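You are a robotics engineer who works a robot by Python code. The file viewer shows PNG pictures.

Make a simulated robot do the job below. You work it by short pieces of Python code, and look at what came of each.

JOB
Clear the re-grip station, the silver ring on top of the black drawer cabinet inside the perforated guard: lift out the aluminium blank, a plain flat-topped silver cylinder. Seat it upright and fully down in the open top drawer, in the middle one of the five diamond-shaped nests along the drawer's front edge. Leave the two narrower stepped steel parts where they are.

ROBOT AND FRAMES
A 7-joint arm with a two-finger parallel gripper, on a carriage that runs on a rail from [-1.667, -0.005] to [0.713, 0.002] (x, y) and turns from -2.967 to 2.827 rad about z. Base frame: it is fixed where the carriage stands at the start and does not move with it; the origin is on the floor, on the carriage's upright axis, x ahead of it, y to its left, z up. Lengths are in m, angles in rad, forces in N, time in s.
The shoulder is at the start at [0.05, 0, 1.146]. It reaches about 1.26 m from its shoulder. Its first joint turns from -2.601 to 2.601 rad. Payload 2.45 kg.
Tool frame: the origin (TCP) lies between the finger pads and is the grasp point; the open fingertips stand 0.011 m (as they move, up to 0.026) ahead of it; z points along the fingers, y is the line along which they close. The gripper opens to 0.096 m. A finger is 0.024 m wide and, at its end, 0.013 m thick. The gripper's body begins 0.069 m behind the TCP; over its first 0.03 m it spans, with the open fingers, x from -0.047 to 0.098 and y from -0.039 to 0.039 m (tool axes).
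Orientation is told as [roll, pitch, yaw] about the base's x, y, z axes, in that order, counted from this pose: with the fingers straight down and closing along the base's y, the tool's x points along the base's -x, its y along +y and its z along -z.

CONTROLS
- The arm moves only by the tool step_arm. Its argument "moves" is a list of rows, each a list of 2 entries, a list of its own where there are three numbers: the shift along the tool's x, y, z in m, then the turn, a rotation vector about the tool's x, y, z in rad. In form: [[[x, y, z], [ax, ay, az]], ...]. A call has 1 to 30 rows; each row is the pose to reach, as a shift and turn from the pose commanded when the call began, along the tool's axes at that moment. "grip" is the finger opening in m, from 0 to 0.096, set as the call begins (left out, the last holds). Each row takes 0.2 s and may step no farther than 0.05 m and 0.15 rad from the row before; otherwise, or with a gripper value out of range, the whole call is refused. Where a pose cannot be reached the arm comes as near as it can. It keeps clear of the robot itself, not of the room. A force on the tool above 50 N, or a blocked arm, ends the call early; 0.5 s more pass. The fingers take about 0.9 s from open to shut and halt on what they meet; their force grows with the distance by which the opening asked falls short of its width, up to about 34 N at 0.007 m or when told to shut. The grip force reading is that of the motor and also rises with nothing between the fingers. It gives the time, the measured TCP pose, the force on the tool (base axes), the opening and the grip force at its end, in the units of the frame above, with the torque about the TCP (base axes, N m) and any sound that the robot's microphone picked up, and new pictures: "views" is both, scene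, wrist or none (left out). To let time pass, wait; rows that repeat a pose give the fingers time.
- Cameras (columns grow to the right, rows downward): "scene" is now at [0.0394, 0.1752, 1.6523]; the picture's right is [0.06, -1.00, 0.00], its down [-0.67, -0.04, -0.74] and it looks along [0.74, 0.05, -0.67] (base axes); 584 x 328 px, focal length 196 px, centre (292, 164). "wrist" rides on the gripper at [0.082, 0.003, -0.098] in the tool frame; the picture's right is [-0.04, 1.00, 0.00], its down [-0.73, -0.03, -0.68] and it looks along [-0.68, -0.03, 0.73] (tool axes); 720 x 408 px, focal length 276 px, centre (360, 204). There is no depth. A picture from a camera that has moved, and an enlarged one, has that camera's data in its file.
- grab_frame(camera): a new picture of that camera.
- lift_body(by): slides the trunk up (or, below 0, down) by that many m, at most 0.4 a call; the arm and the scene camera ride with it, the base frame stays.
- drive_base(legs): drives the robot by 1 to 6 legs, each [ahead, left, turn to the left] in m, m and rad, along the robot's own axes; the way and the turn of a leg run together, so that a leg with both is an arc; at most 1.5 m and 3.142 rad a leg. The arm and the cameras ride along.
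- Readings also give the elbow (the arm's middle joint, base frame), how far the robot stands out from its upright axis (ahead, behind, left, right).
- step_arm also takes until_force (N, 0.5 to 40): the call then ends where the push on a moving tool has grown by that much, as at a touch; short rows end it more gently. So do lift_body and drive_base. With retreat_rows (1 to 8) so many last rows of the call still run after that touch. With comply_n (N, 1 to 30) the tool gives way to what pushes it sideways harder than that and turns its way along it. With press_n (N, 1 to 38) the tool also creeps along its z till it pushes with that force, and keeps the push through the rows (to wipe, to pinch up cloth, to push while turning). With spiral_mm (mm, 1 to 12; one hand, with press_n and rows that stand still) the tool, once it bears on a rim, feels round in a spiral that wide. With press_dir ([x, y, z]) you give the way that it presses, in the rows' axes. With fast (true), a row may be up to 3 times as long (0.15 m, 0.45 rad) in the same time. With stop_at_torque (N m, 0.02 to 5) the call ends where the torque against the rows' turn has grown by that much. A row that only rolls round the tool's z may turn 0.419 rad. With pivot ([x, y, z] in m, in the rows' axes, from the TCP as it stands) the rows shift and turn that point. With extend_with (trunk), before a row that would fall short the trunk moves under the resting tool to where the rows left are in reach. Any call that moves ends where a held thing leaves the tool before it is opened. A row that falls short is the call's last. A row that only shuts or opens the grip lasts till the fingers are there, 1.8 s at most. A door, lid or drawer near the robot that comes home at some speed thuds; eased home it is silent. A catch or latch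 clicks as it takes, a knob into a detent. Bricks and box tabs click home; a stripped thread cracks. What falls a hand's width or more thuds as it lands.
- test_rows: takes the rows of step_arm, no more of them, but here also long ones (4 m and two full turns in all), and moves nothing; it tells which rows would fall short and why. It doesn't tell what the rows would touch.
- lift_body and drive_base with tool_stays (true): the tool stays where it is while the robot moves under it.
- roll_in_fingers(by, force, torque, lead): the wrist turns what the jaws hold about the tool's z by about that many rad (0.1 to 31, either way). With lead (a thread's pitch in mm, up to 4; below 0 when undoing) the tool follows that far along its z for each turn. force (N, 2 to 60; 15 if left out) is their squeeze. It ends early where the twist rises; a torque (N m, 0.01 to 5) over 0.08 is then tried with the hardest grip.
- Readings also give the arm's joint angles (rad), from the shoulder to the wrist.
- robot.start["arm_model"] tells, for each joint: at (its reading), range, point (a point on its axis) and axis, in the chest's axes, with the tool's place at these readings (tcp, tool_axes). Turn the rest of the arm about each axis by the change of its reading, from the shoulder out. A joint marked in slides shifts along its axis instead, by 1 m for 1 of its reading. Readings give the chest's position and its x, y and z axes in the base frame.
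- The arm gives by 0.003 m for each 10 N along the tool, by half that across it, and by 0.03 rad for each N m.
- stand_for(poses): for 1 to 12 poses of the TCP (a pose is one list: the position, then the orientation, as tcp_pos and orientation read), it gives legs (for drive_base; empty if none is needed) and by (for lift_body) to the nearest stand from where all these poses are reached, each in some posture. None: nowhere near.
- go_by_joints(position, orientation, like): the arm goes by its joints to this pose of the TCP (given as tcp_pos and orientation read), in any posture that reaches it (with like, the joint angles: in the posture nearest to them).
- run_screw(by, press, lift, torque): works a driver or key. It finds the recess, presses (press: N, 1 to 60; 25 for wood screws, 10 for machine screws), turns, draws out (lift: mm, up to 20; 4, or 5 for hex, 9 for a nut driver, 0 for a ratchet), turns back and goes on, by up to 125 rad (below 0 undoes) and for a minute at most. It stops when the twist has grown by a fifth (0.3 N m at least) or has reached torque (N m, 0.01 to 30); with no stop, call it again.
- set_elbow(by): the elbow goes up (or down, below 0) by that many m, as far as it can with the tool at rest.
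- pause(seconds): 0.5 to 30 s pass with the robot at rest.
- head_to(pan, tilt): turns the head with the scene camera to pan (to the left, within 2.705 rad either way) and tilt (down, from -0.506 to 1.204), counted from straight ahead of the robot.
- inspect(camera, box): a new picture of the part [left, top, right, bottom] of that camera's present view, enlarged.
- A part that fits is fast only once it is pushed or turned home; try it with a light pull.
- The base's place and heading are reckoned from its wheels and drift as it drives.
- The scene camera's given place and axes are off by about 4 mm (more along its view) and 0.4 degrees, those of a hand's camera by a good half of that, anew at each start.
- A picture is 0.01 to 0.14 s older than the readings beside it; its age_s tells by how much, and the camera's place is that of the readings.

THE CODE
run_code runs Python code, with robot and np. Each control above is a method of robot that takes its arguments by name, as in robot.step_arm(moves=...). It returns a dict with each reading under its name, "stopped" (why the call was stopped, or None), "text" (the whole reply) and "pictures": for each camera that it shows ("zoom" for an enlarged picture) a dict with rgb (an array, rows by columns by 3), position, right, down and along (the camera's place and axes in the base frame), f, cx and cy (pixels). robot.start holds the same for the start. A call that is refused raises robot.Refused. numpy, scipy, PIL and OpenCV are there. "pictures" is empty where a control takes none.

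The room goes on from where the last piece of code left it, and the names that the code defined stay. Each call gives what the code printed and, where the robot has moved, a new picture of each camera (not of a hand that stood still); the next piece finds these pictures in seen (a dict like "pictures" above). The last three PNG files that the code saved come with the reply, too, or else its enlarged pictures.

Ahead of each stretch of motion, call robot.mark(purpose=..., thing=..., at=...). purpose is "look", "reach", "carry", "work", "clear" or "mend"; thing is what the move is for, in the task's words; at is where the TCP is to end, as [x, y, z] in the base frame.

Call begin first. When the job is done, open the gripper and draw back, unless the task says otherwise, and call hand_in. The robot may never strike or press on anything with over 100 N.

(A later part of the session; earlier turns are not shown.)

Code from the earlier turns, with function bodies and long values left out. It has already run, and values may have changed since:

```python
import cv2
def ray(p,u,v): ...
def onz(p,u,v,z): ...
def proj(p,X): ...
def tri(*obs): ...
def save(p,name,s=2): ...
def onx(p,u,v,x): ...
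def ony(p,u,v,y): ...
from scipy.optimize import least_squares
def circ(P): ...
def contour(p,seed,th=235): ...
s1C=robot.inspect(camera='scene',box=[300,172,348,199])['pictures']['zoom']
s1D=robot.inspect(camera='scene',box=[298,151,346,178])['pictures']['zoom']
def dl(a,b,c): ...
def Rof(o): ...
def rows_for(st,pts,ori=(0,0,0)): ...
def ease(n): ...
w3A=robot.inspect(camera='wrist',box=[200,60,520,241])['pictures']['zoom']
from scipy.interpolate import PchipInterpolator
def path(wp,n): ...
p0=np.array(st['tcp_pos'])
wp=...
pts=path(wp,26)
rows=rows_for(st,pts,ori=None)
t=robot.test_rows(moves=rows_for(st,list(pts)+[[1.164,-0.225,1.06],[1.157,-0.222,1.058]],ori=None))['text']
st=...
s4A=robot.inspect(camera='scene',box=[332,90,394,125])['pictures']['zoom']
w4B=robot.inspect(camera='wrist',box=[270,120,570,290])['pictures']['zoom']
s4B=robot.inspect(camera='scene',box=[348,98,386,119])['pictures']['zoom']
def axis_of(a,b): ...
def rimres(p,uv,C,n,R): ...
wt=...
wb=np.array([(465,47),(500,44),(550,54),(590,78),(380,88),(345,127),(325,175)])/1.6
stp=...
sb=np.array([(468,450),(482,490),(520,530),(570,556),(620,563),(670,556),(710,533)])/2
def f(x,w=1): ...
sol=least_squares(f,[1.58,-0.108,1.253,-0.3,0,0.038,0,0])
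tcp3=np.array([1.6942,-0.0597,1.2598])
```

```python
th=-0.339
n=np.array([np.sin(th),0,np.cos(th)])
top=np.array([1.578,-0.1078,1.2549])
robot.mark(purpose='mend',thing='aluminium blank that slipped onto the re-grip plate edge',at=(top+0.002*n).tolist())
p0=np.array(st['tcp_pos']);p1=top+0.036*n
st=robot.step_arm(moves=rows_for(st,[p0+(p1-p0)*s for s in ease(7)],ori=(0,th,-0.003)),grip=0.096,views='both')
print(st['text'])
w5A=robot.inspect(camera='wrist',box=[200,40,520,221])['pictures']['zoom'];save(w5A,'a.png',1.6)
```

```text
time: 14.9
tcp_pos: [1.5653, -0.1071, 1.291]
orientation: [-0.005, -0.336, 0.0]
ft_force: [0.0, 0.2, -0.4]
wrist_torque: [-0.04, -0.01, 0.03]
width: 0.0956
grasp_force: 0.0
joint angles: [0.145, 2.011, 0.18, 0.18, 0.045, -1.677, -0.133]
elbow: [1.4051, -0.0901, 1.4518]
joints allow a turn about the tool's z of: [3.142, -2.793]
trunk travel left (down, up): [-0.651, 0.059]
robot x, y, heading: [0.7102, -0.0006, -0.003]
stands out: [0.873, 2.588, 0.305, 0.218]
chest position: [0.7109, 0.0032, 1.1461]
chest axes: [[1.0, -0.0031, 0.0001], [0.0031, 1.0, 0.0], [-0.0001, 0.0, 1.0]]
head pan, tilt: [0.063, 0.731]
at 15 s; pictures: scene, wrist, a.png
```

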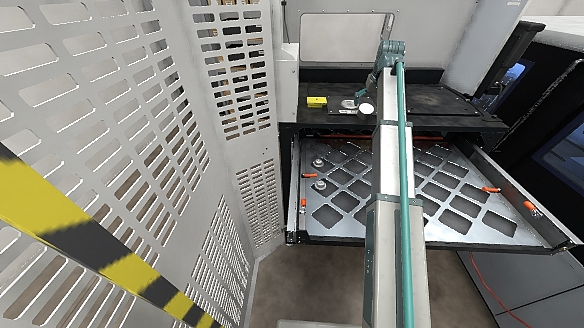

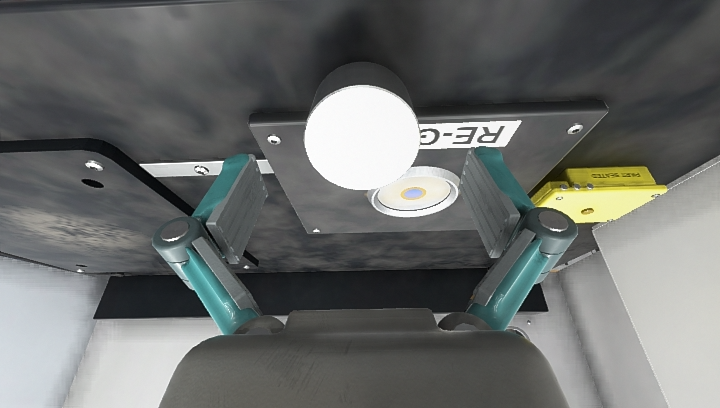

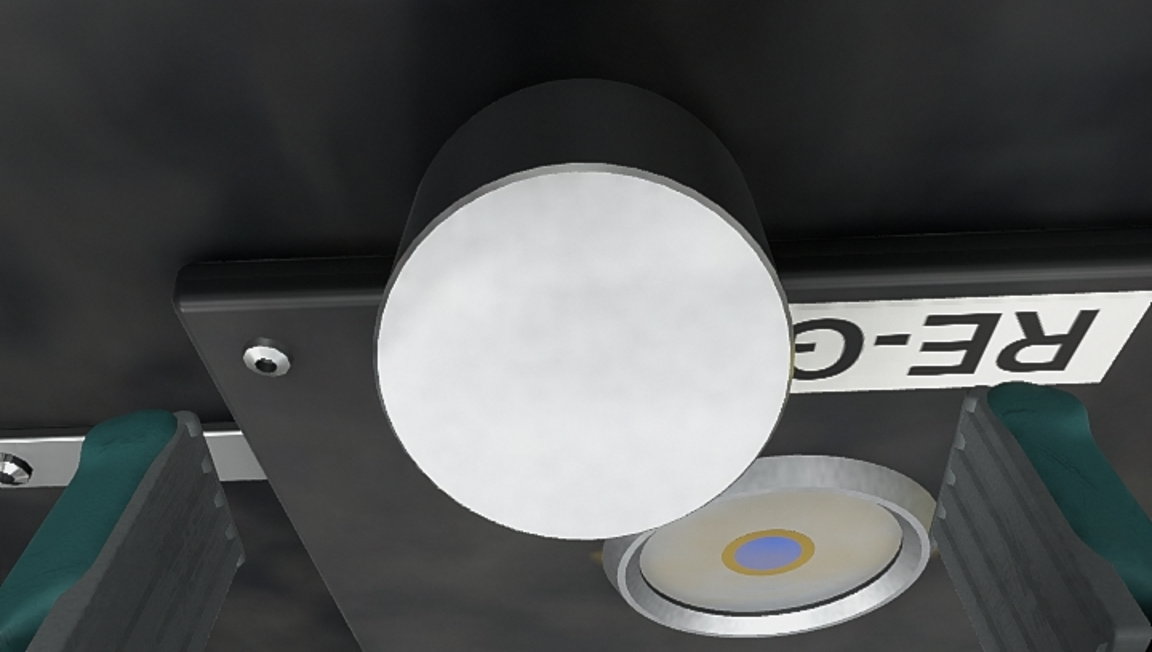

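```python
wt5=np.array([(583,162),(500,177),(430,224),(388,290),(374,360),(395,440),(450,502),(520,533),(590,541),(660,528),(730,488),(780,422),(796,350),(778,274),(725,209),(660,174)])/1.6
wb5=np.array([(585,78),(530,85),(470,118),(430,165),(640,87),(695,120),(735,167)])/1.6
def f2(x):
    C=x[:3];nn=axis_of(x[3],x[4]);h=x[5];R=x[6]
    return np.r_[rimres(w5A,wt5,C,nn,R),rimres(w5A,wb5,C-nn*h,nn,R),rimres(w4B,wt,C,nn,R),rimres(w4B,wb,C-nn*h,nn,R)]
s2=least_squares(f2,[1.575,-0.107,1.254,-0.33,0,0.038,0.032]);print(s2.x,np.std(s2.fun))
def f3(x):
    C=x[:3];nn=axis_of(x[3],x[4]);h=x[5];R=0.0322
    return np.r_[rimres(w5A,wt5,C,nn,R),rimres(w5A,wb5,C-nn*h,nn,R)]
s3=least_squares(f3,[1.575,-0.107,1.254,-0.33,0,0.038]);print(s3.x,np.std(s3.fun))
Rt=Rof(st['orientation']);print('in tool',Rt.T@(s3.x[:3]-st['tcp_pos']),Rt.T@(s2.x[:3]-st['tcp_pos']), Rt.T@(w5A['position']-st['tcp_pos']))
tcp4=np.array([1.545,-0.1323,1.2856])
for dz in (0.010,0.014,0.018):
    print(dz,[onz(w4B,u/1.6,v/1.6,tcp4[2]+dz)-tcp4 for u,v in [(268,268),(283,431),(430,266),(428,426)]])
print(Rof([0.002,0.001,-0.003]).T@(w4B['position']-tcp4), Rof([-0.001,0.001,-0.003]).T@(w3A['position']-tcp3))
```

```text
[ 1.5743 -0.1065  1.2555 -0.3489  0.0133  0.0387  0.0319] 0.0002108247896097776
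[ 1.5758 -0.1065  1.2541 -0.3616  0.0175  0.041 ] 0.00014466298386579712
in tool [0.0022 0.0008 0.0383] [0.0032 0.0008 0.0365] [ 0.0821  0.0026 -0.0966]
0.01 [array([-0.009 , -0.0082,  0.01  ]), array([ 0.0178, -0.0088,  0.01  ]), array([-0.0085,  0.0095,  0.01  ]), array([0.0177, 0.0096, 0.01  ])]
0.014 [array([-0.0123, -0.0077,  0.014 ]), array([ 0.0133, -0.0082,  0.014 ]), array([-0.0118,  0.0093,  0.014 ]), array([0.0132, 0.0093, 0.014 ])]
0.018 [array([-0.0156, -0.0071,  0.018 ]), array([ 0.0088, -0.0077,  0.018 ]), array([-0.0151,  0.009 ,  0.018 ]), array([0.0087, 0.009 , 0.018 ])]
[ 0.083   0.0032 -0.0993] [ 0.0829  0.0039 -0.0971]
at 15 s; pictures: none, as the robot has not moved
```

```python
p0=np.array(st['tcp_pos']);g=p0+Rt@np.array([0.0,-0.0003,0.037])
robot.mark(purpose='mend',thing='aluminium blank that slipped onto the re-grip plate edge',at=g.tolist())
# offsets from the last commanded pose
cmd={'tcp_pos':p1,'orientation':(0,th,-0.003)}
st=robot.step_arm(moves=rows_for(cmd,[p1+(g-p1)*s for s in ease(5)],ori=(0,-0.35,-0.003)))
print(g,st['tcp_pos'],st['ft_force'],st['stopped'])
if st['stopped'] is None and np.linalg.norm(st['ft_force'])<3:
    st=robot.step_arm(moves=[[[0,0,0],[0,0,0]]],grip=0.0)
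    print(st['text'])
cmd={'tcp_pos':g,'orientation':(0,-0.35,-0.003)}
w6A=robot.inspect(camera='wrist',box=[200,60,520,241])['pictures']['zoom'];save(w6A,'a.png',1.6)
s6A=robot.inspect(camera='scene',box=[332,90,394,125])['pictures']['zoom'];save(s6A,'b.png')
```

```text
[ 1.5775 -0.1076  1.2561] [1.5788, -0.1059, 1.2585] [0.3, -0.1, -0.6] None
time: 17.7
tcp_pos: [1.5787, -0.1059, 1.2586]
orientation: [-0.006, -0.345, 0.0]
ft_force: [0.3, -0.1, 0.4]
mean force: [0.01, -0.13, 0.16]
wrist_torque: [-0.03, -0.01, 0.0]
width: 0.063
grasp_force: 33.5
joint angles: [0.141, 1.967, 0.178, 0.178, 0.044, -1.623, -0.133]
elbow: [1.4138, -0.0907, 1.4219]
joints allow a turn about the tool's z of: [3.142, -2.793]
trunk travel left (down, up): [-0.651, 0.059]
robot x, y, heading: [0.7102, -0.0006, -0.003]
stands out: [0.886, 2.588, 0.305, 0.219]
chest position: [0.711, 0.0032, 1.1461]
chest axes: [[1.0, -0.0031, 0.0], [0.0031, 1.0, 0.0], [0.0, 0.0, 1.0]]
head pan, tilt: [0.063, 0.731]
at 18 s; pictures: scene, wrist, a.png, b.png
```

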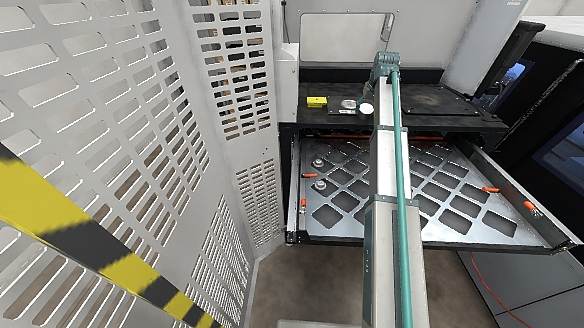

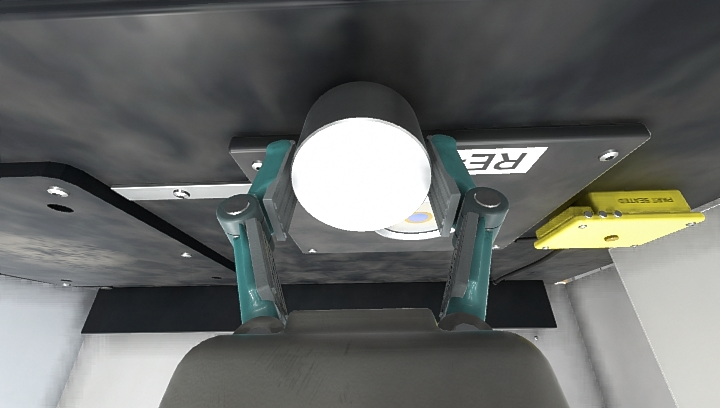

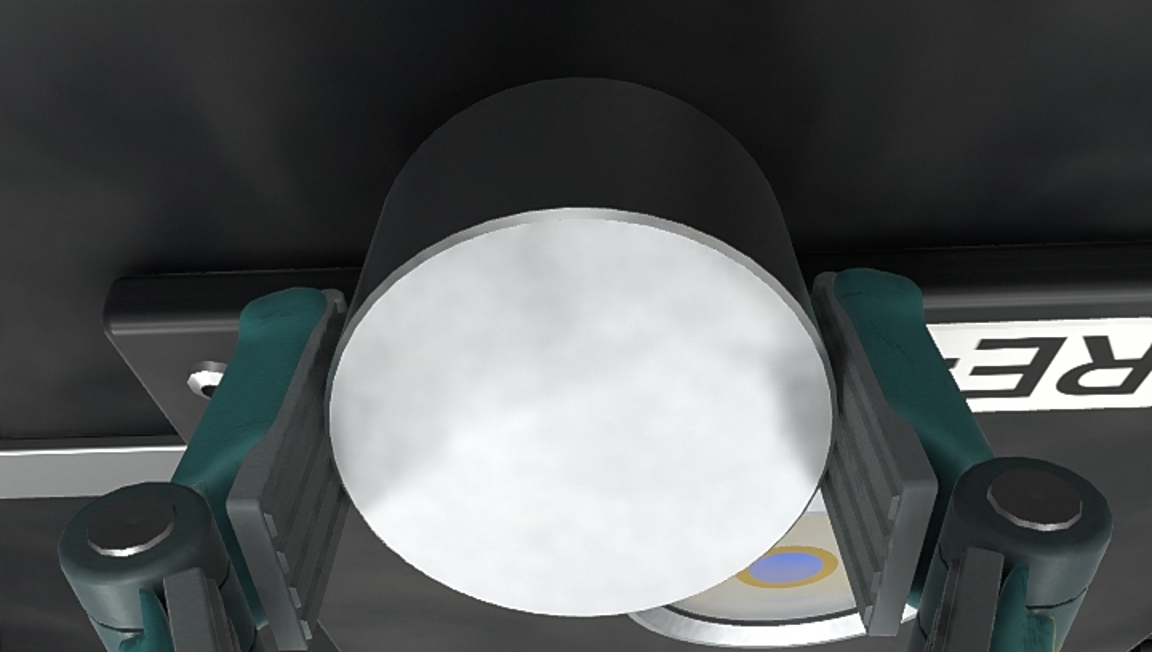

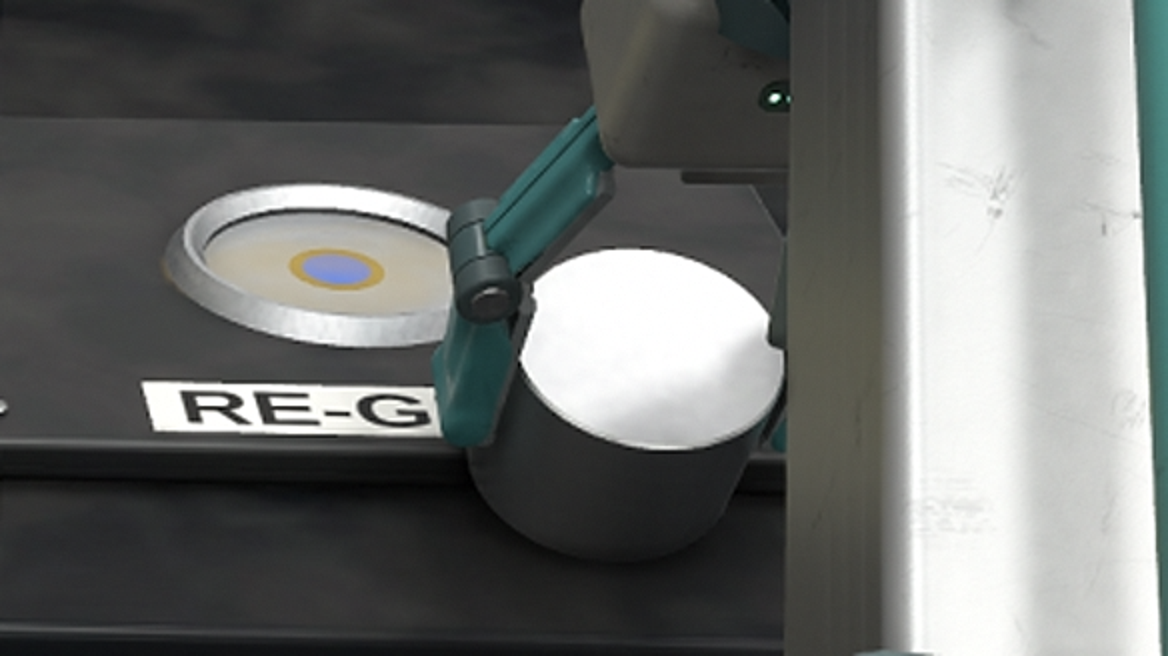

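```python
def inhand(p,stt,seed=(360,260),th=130):
    c=contour(p,seed,th=th)
    c=c[(c[:,1]<330)]
    return cv2.fitEllipse(c.astype(np.float32)),c[:,1].min()
print(inhand(w6A,st))
p2=g+np.array([-0.004,-0.002,0.018])
robot.mark(purpose='mend',thing='aluminium blank: lift, level and check the new grip',at=p2.tolist())
e=ease(7)
pts=[g+(p2-g)*np.sin(s*np.pi/2) for s in e]
rows=rows_for(cmd,pts,ori=(0,0,-0.003))
rv=np.array(rows[-1][1]);rows=[[r_[0],(rv*s).tolist()] for r_,s in zip(rows,e)]
st=robot.step_arm(moves=rows+[rows[-1]]*5)
cmd={'tcp_pos':p2,'orientation':(0,0,-0.003)}
print(st['text'])
w7A=robot.inspect(camera='wrist',box=[200,60,520,241])['pictures']['zoom'];save(w7A,'a.png',1.6)
s7A=robot.inspect(camera='scene',box=[332,90,394,125])['pictures']['zoom'];save(s7A,'b.png')
print(inhand(w7A,st))
```

```text
(((364.7583923339844, 265.4173583984375), (269.8042297363281, 313.579345703125), 89.82748413085938), np.float64(130.5))
time: 20.2
tcp_pos: [1.5727, -0.1088, 1.2754]
orientation: [-0.001, -0.001, -0.002]
ft_force: [0.0, 0.5, -3.8]
mean force: [0.04, -0.06, -3.19]
wrist_torque: [-0.02, 0.03, -0.02]
width: 0.063
grasp_force: 33.3
joint angles: [0.133, 1.97, 0.215, 0.215, 0.0, -1.967, -0.133]
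elbow: [1.4812, -0.0966, 1.4508]
joints allow a turn about the tool's z of: [3.142, -2.793]
trunk travel left (down, up): [-0.651, 0.059]
robot x, y, heading: [0.7102, -0.0006, -0.003]
stands out: [0.909, 2.588, 0.305, 0.219]
chest position: [0.7103, 0.0029, 1.1467]
chest axes: [[1.0, -0.0031, -0.0003], [0.0031, 1.0, 0.0], [0.0003, 0.0, 1.0]]
head pan, tilt: [0.063, 0.731]
(((362.9078674316406, 257.46185302734375), (255.1393280029297, 314.9912414550781), 90.15411376953125), np.float64(130.5))
at 20 s; pictures: scene, wrist, a.png, b.png
```

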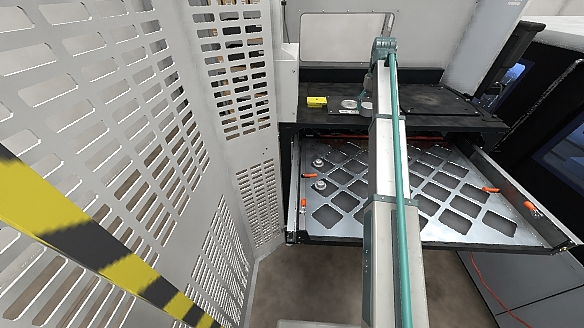

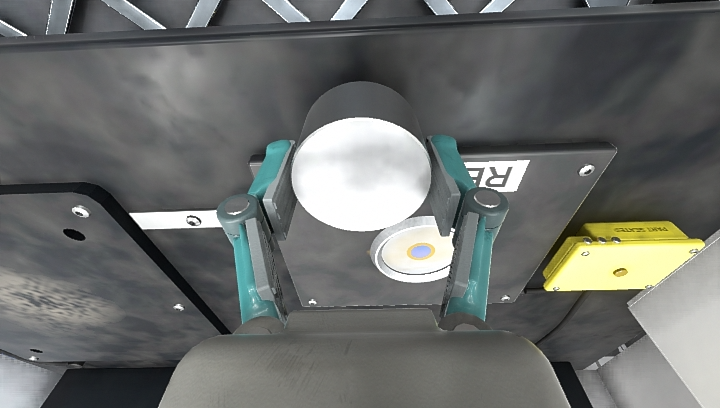

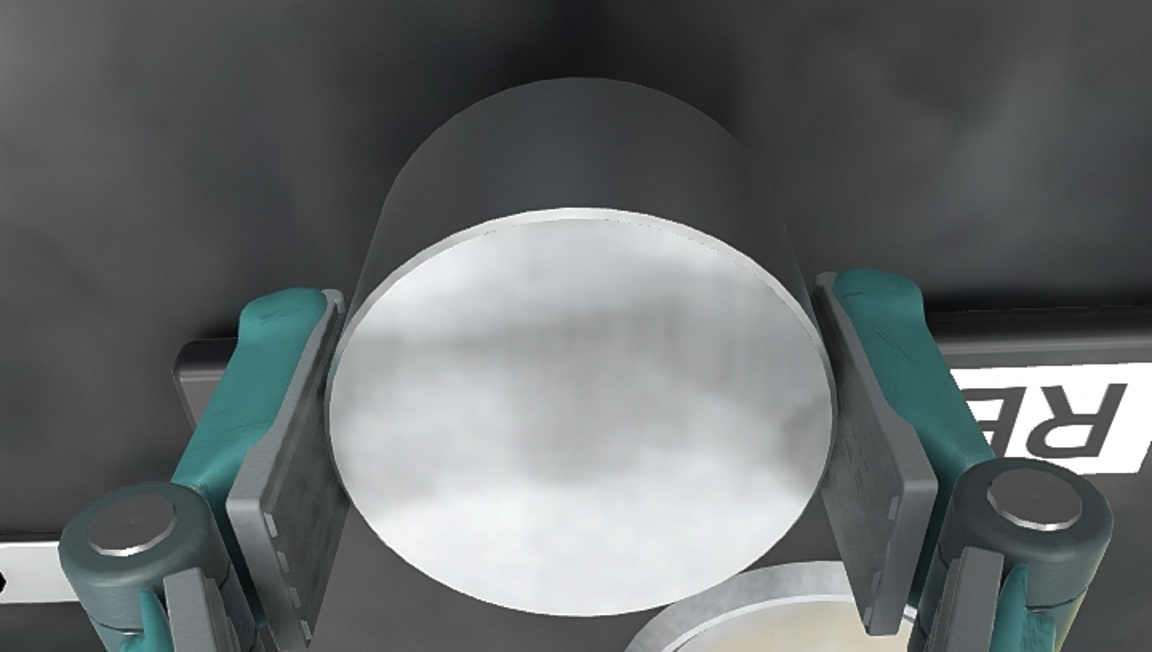

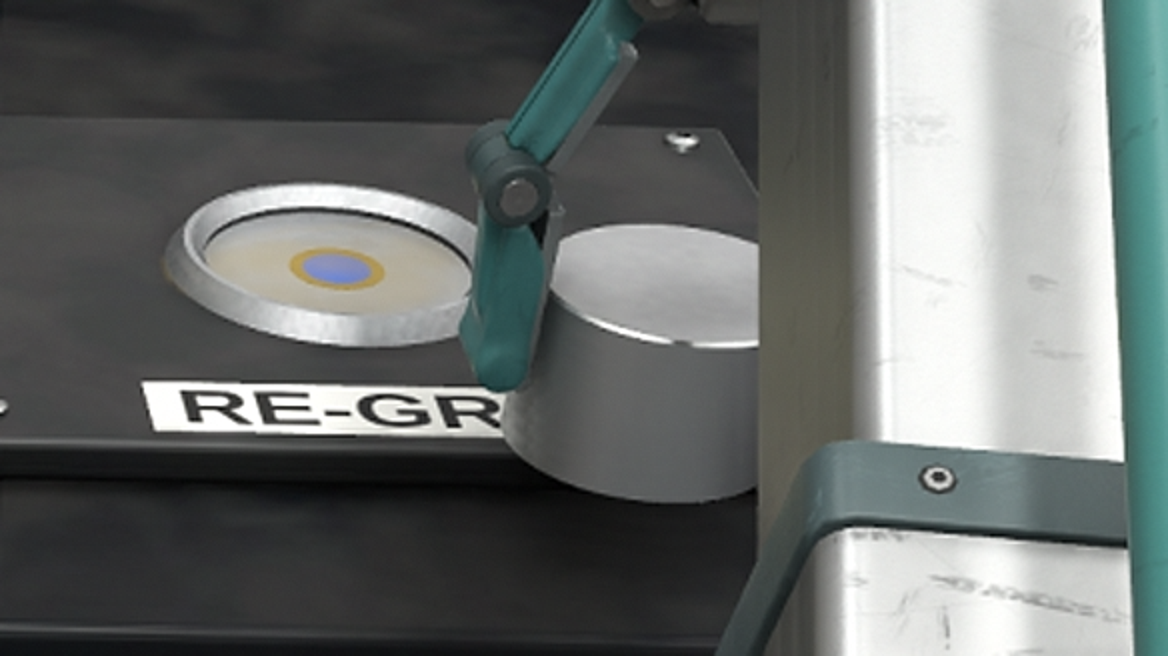

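```python
p3=np.array([1.164,-0.225,1.10])
wp=[p2,[1.48,-0.15,1.266],[1.42,-0.175,1.228],[1.35,-0.198,1.155],[1.26,-0.217,1.113],p3]
pts=path(wp,28)
rows=rows_for(cmd,pts,ori=None)
t=robot.test_rows(moves=rows)['text'];print(t)
if t.startswith('every row'):
    robot.mark(purpose='carry',thing='aluminium blank to the middle front nest of the top drawer',at=[1.164,-0.225,1.066])
    st=robot.step_arm(moves=rows)
    cmd={'tcp_pos':p3,'orientation':(0,0,-0.003)}
    print(st['text'])
    w8A=robot.inspect(camera='wrist',box=[160,0,560,227])['pictures']['zoom'];save(w8A,'a.png',1.6)
```

```text
every row is in reach
time: 26.3
tcp_pos: [1.1641, -0.2243, 1.1007]
orientation: [0.0, -0.001, -0.002]
ft_force: [-0.1, -0.1, -3.3]
wrist_torque: [0.0, -0.02, 0.01]
width: 0.063
grasp_force: 34.1
joint angles: [0.51, 1.925, 0.016, 0.016, 0.0, -1.923, -0.51]
elbow: [1.0804, -0.1779, 1.2829]
joints allow a turn about the tool's z of: [3.491, -2.443]
trunk travel left (down, up): [-0.651, 0.059]
robot x, y, heading: [0.7102, -0.0006, -0.003]
stands out: [0.503, 2.588, 0.305, 0.277]
chest position: [0.7101, 0.0028, 1.1467]
chest axes: [[1.0, -0.0031, -0.0001], [0.0031, 1.0, 0.0001], [0.0001, -0.0001, 1.0]]
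head pan, tilt: [0.063, 0.731]
at 26 s; pictures: scene, wrist, a.png
```

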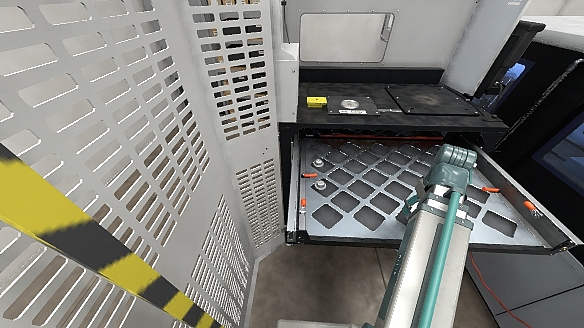

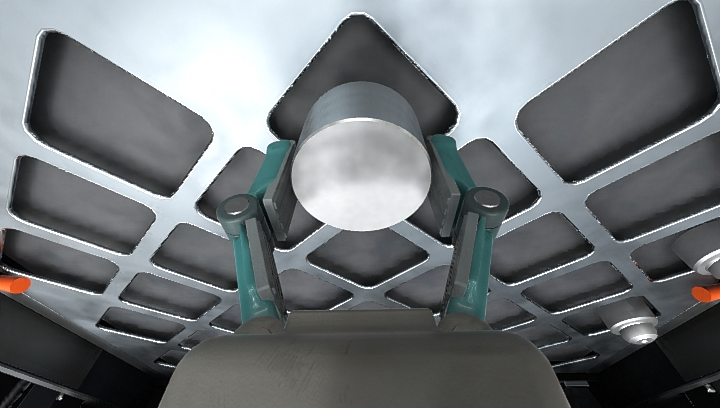

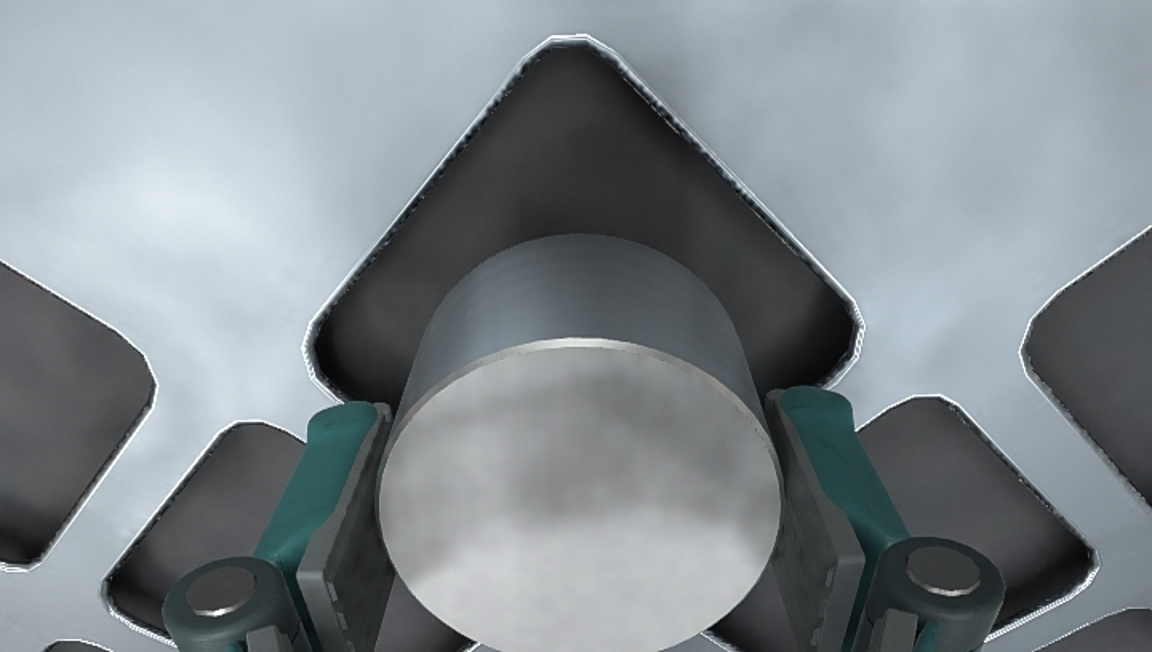

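```python
W8=seen['wrist']
for z in (1.037,1.039,1.041,1.043):
    L,Rr,F,nl,nr=[onz(w8A,u/1.6,v/1.6,z) for u,v in [(865,326),(303,349),(570,34),(1020,351),(158,386)]]
    print(z,(L+Rr)/2,np.linalg.norm(L-Rr),F,'pitch',np.linalg.norm(nl-Rr),np.linalg.norm(L-nr))
tp=np.array([(580,337),(500,352),(430,397),(390,455),(379,510),(400,580),(450,632),(660,350),(730,395),(770,450),(782,510),(760,580),(710,630)])/1.6
for z in (1.095,1.097,1.099): print(z,circ([onz(w8A,u,v,z) for u,v in tp]))
```

```text
1.037 [ 1.1576 -0.2225  1.037 ] 0.12046829247606929 [ 1.1036 -0.2222  1.037 ] pitch 0.1552835968996373 0.15563767204413537
1.039 [ 1.1566 -0.2224  1.039 ] 0.11897179194841624 [ 1.1033 -0.2222  1.039 ] pitch 0.15335460811827534 0.15370428481377343
1.041 [ 1.1556 -0.2224  1.041 ] 0.11747529142076321 [ 1.103  -0.2221  1.041 ] pitch 0.1514256193369134 0.15177089758341153
1.043 [ 1.1547 -0.2224  1.043 ] 0.1159787908931102 [ 1.1027 -0.2221  1.043 ] pitch 0.14949663055555143 0.14983751035304962
1.095 (array([ 1.164, -0.223]), np.float64(0.03349734169277337), np.float64(0.0004607026337289383))
1.097 (array([ 1.1624, -0.2229]), np.float64(0.03284690787350956), np.float64(0.00045175695152060264))
1.099 (array([ 1.1607, -0.2228]), np.float64(0.03219647405420585), np.float64(0.0004428112693122626))
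at 26 s; pictures: none, as the robot has not moved
```

```python
dxy=np.array([-0.0053,0.0004,0])
zs=[1.097,1.093,1.088,1.083,1.079,1.076,1.074,1.072,1.070,1.068,1.066,1.064,1.062,1.060,1.058]
fr=[0.3,0.7,0.95]+[1]*12
pts=[np.r_[(p3+dxy*k)[:2],z] for k,z in zip(fr,zs)]
robot.mark(purpose='carry',thing='aluminium blank down into the middle front nest',at=[1.1587,-0.2246,1.067])
st=robot.step_arm(moves=rows_for(cmd,pts,ori=None),until_force=6)
print(st['text'])
w9A=robot.inspect(camera='wrist',box=[160,0,560,227])['pictures']['zoom'];save(w9A,'a.png',1.6)
s9A=robot.inspect(camera='scene',box=[375,198,445,237])['pictures']['zoom'];save(s9A,'b.png')
```

```text
time: 29.4
tcp_pos: [1.1585, -0.2236, 1.0691]
orientation: [-0.006, -0.001, -0.002]
ft_force: [0.7, 0.5, -2.3]
wrist_torque: [0.04, -0.04, -0.03]
width: 0.063
grasp_force: 34.0
joint angles: [0.511, 1.868, 0.009, 0.009, -0.005, -1.862, -0.513]
elbow: [1.0748, -0.1773, 1.254]
joints allow a turn about the tool's z of: [3.491, -2.443]
trunk travel left (down, up): [-0.652, 0.058]
robot x, y, heading: [0.7102, -0.0006, -0.003]
stands out: [0.499, 2.588, 0.305, 0.277]
chest position: [0.7101, 0.0028, 1.1466]
chest axes: [[1.0, -0.0031, -0.0001], [0.0031, 1.0, 0.0001], [0.0001, -0.0001, 1.0]]
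head pan, tilt: [0.063, 0.731]
stopped in row 13: the force on the tool changed by as much as was asked; the commanded pose now lies on the row's line, as far along as the tool got
at 29 s; pictures: scene, wrist, a.png, b.png
```

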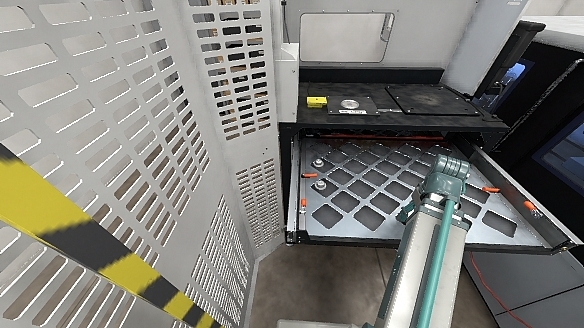

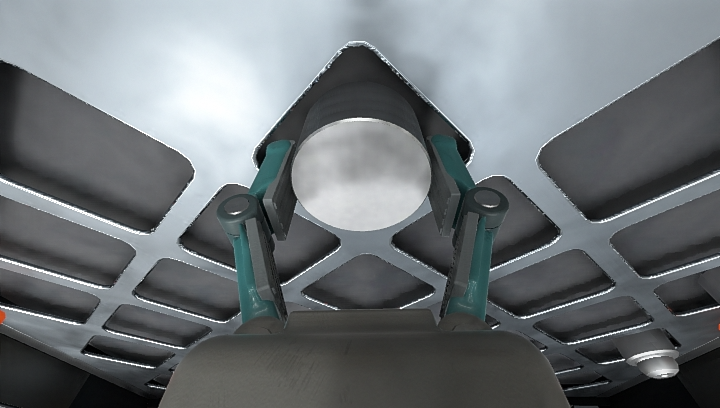

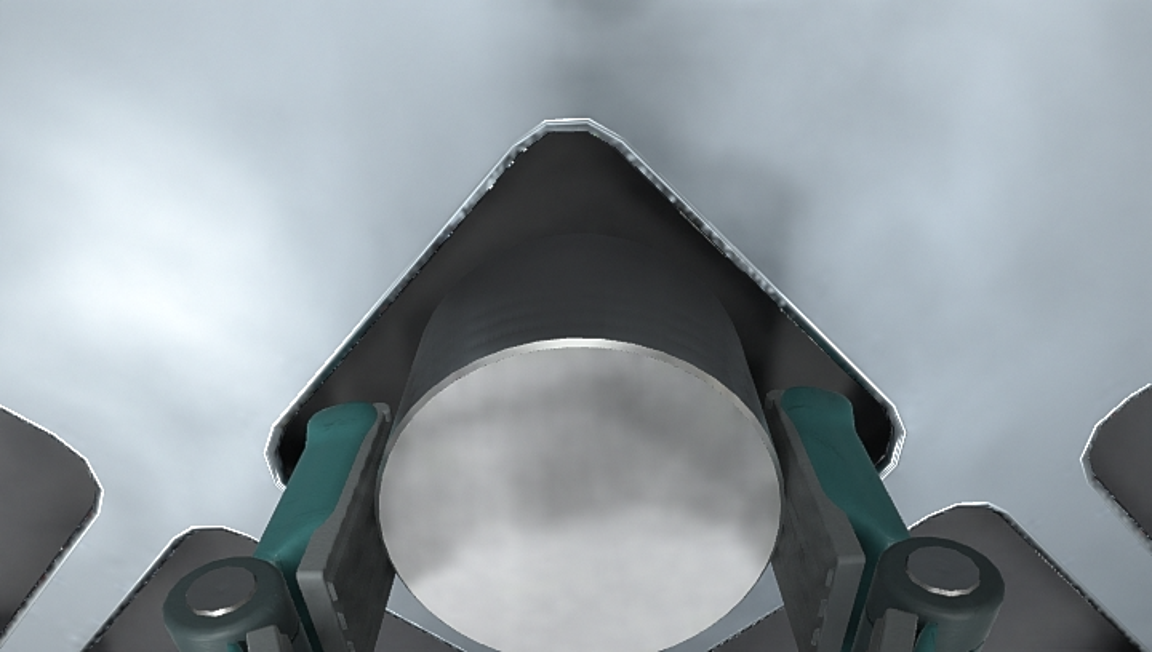

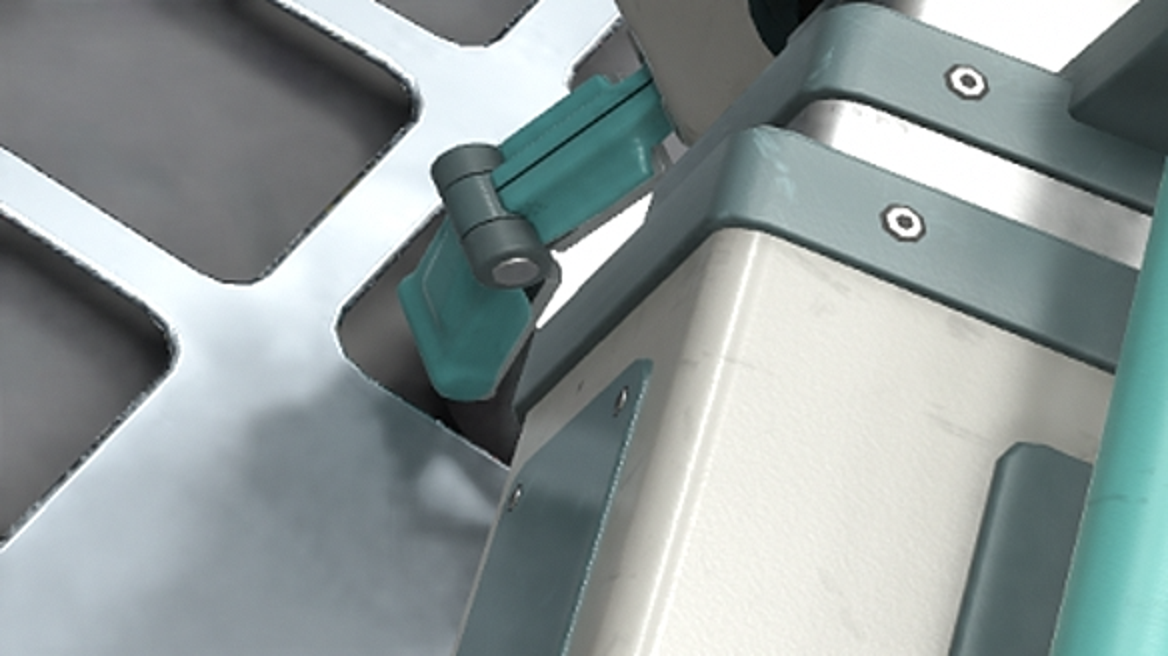

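```python
up=None
for h in (0.115,0.10,0.085,0.07):
    t=robot.test_rows(moves=[[[0,0,-h*s],[0,0,0]] for s in ease(7)])['text'];print(h,t)
    if t.startswith('every row'): up=h;break
robot.mark(purpose='clear',thing='aluminium blank seated in the middle front nest',at=[1.1585,-0.2236,1.069+up])
st=robot.step_arm(moves=[[[0,0,0.0005],[0,0,0]]]*4+[[[0,0,-up*s],[0,0,0]] for s in ease(7)],grip=0.096)
print(st['text'])
w10=robot.inspect(camera='wrist',box=[200,0,520,181])['pictures']['zoom'];save(w10,'a.png',1.6)
s10=robot.inspect(camera='scene',box=[270,85,570,254])['pictures']['zoom'];save(s10,'b.png')
```

```text
0.115 would fall short: row 5, 6, 7 (row 5: joint 6 at its end (1 is at the shoulder); short by 0.012 m and 0.0 rad; the last pose is in reach with the trunk moved by 0.05 m; with extend_with the robot looks for a place from which the rows are in reach)
0.1 would fall short: row 6, 7 (row 6: joint 6 at its end (1 is at the shoulder); short by 0.015 m and 0.0 rad; the last pose is in reach with the trunk moved by 0.05 m; with extend_with the robot looks for a place from which the rows are in reach)
0.085 would fall short: row 7 (row 7: joint 6 at its end (1 is at the shoulder); short by 0.005 m and 0.0 rad; the last pose is in reach with the trunk moved by 0.05 m; with extend_with the robot looks for a place from which the rows are in reach)
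0.07 every row is in reach
time: 32.5
tcp_pos: [1.1578, -0.2247, 1.1385]
orientation: [0.0, -0.002, -0.003]
ft_force: [0.5, 0.9, 0.4]
wrist_torque: [0.0, 0.03, 0.0]
width: 0.0958
grasp_force: 0.0
joint angles: [0.517, 2.0, 0.021, 0.021, 0.003, -1.998, -0.517]
elbow: [1.0774, -0.1797, 1.3146]
joints allow a turn about the tool's z of: [3.491, -2.443]
trunk travel left (down, up): [-0.652, 0.058]
robot x, y, heading: [0.7102, -0.0006, -0.003]
stands out: [0.498, 2.588, 0.305, 0.294]
chest position: [0.71, 0.0029, 1.1467]
chest axes: [[1.0, -0.0031, 0.0], [0.0031, 1.0, 0.0], [0.0, 0.0, 1.0]]
head pan, tilt: [0.063, 0.731]
at 32 s; pictures: scene, wrist, a.png, b.png
```

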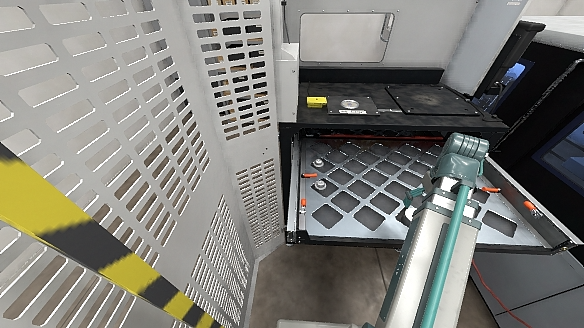

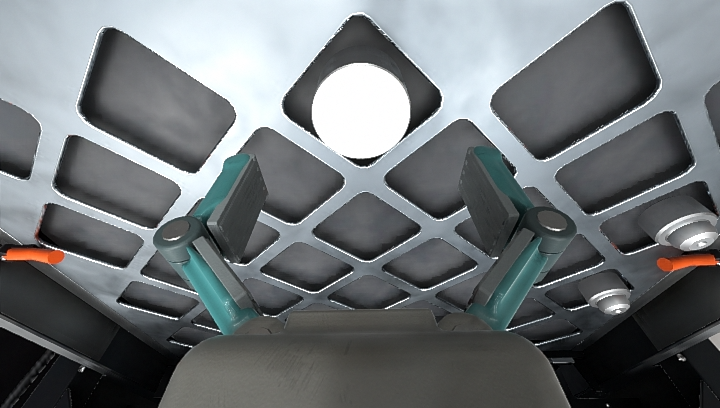

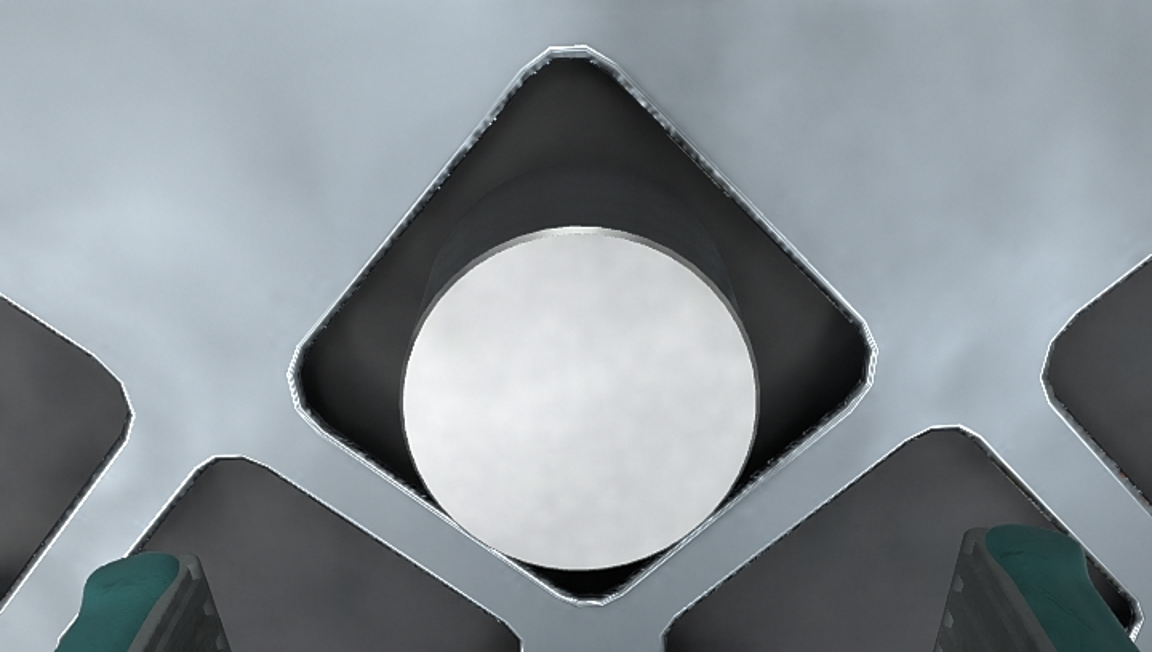

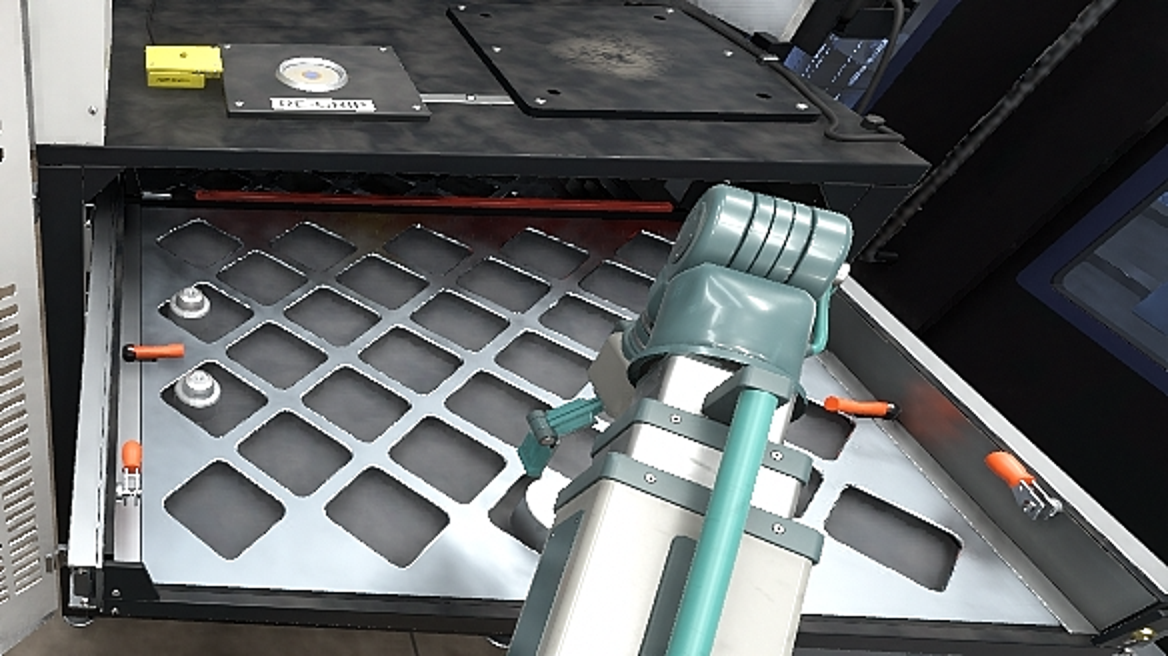

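```python
c=contour(seen['wrist'],(360,110),th=240)
tp=np.array([(582,226),(510,240),(450,280),(412,340),(400,400),(420,478),(470,535),(530,563),(585,570),(650,557),(710,515),(750,455),(760,395),(742,322),(700,270),(645,237)])/1.6
for z in (1.063,1.066,1.069,1.08): print(z,circ([onz(w10,u,v,z) for u,v in tp]))
print('nest',np.mean([onz(w10,u/1.6,v/1.6,1.042) for u,v in [(570,45),(590,606),(287,375),(878,352)]],axis=0))
print('steps',onz(s10,198/2,375/2,1.066),onz(s1C,509/2,248/2,1.066),onz(s10,190/2,291/2,1.066),onz(s1D,506/2,230/2,1.066))
robot.mark(purpose='clear',thing='aluminium blank seated in the middle front nest',at=[1.158,-0.225,1.189])
st=robot.lift_body(by=0.05);print(st['text'])
```

```text
1.063 (array([ 1.1572, -0.2223]), np.float64(0.03271024426746036), np.float64(9.593298780938281e-05))
1.066 (array([ 1.1558, -0.2223]), np.float64(0.03214301459810046), np.float64(9.42694099861012e-05))
1.069 (array([ 1.1543, -0.2222]), np.float64(0.031575784928690995), np.float64(9.260583216283864e-05))
1.08 (array([ 1.1492, -0.2221]), np.float64(0.029495942807648938), np.float64(8.650604681077622e-05))
nest [ 1.157 -0.222  1.042]
steps [1.3018 0.0938 1.066 ] [1.2983 0.0927 1.066 ] [1.4365 0.0966 1.066 ] [1.4329 0.0956 1.066 ]
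time: 33.6
tcp_pos: [1.1577, -0.2236, 1.1889]
orientation: [0.0, 0.0, -0.003]
ft_force: [0.4, 0.1, -0.1]
wrist_torque: [-0.01, 0.02, -0.03]
width: 0.0958
grasp_force: 0.1
joint angles: [0.515, 1.998, 0.021, 0.021, 0.002, -1.998, -0.515]
elbow: [1.078, -0.1779, 1.362]
trunk travel left (down, up): [-0.702, 0.008]
robot x, y, heading: [0.7102, -0.0006, -0.003]
stands out: [0.498, 2.588, 0.305, 0.294]
chest position: [0.7114, 0.0035, 1.1963]
chest axes: [[1.0, -0.0031, 0.0], [0.0031, 1.0, 0.0], [0.0, 0.0, 1.0]]
head pan, tilt: [0.063, 0.731]
at 34 s; pictures: scene, wrist
```

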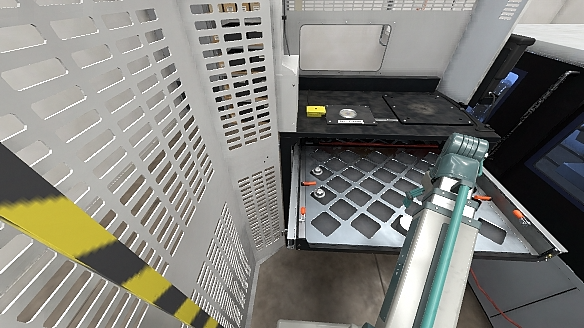

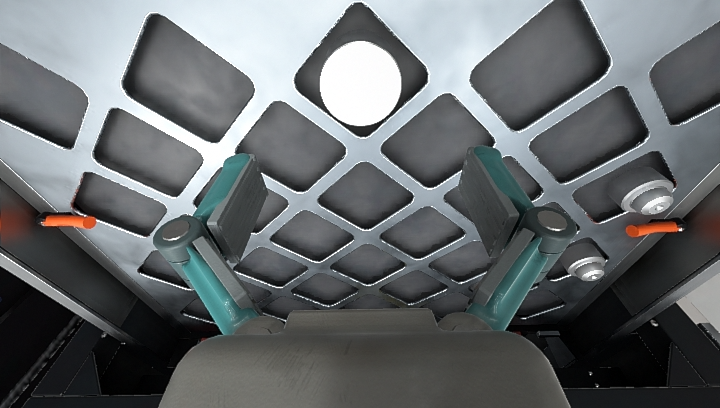

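Request:
hand_in()

```text
Handed in.
```

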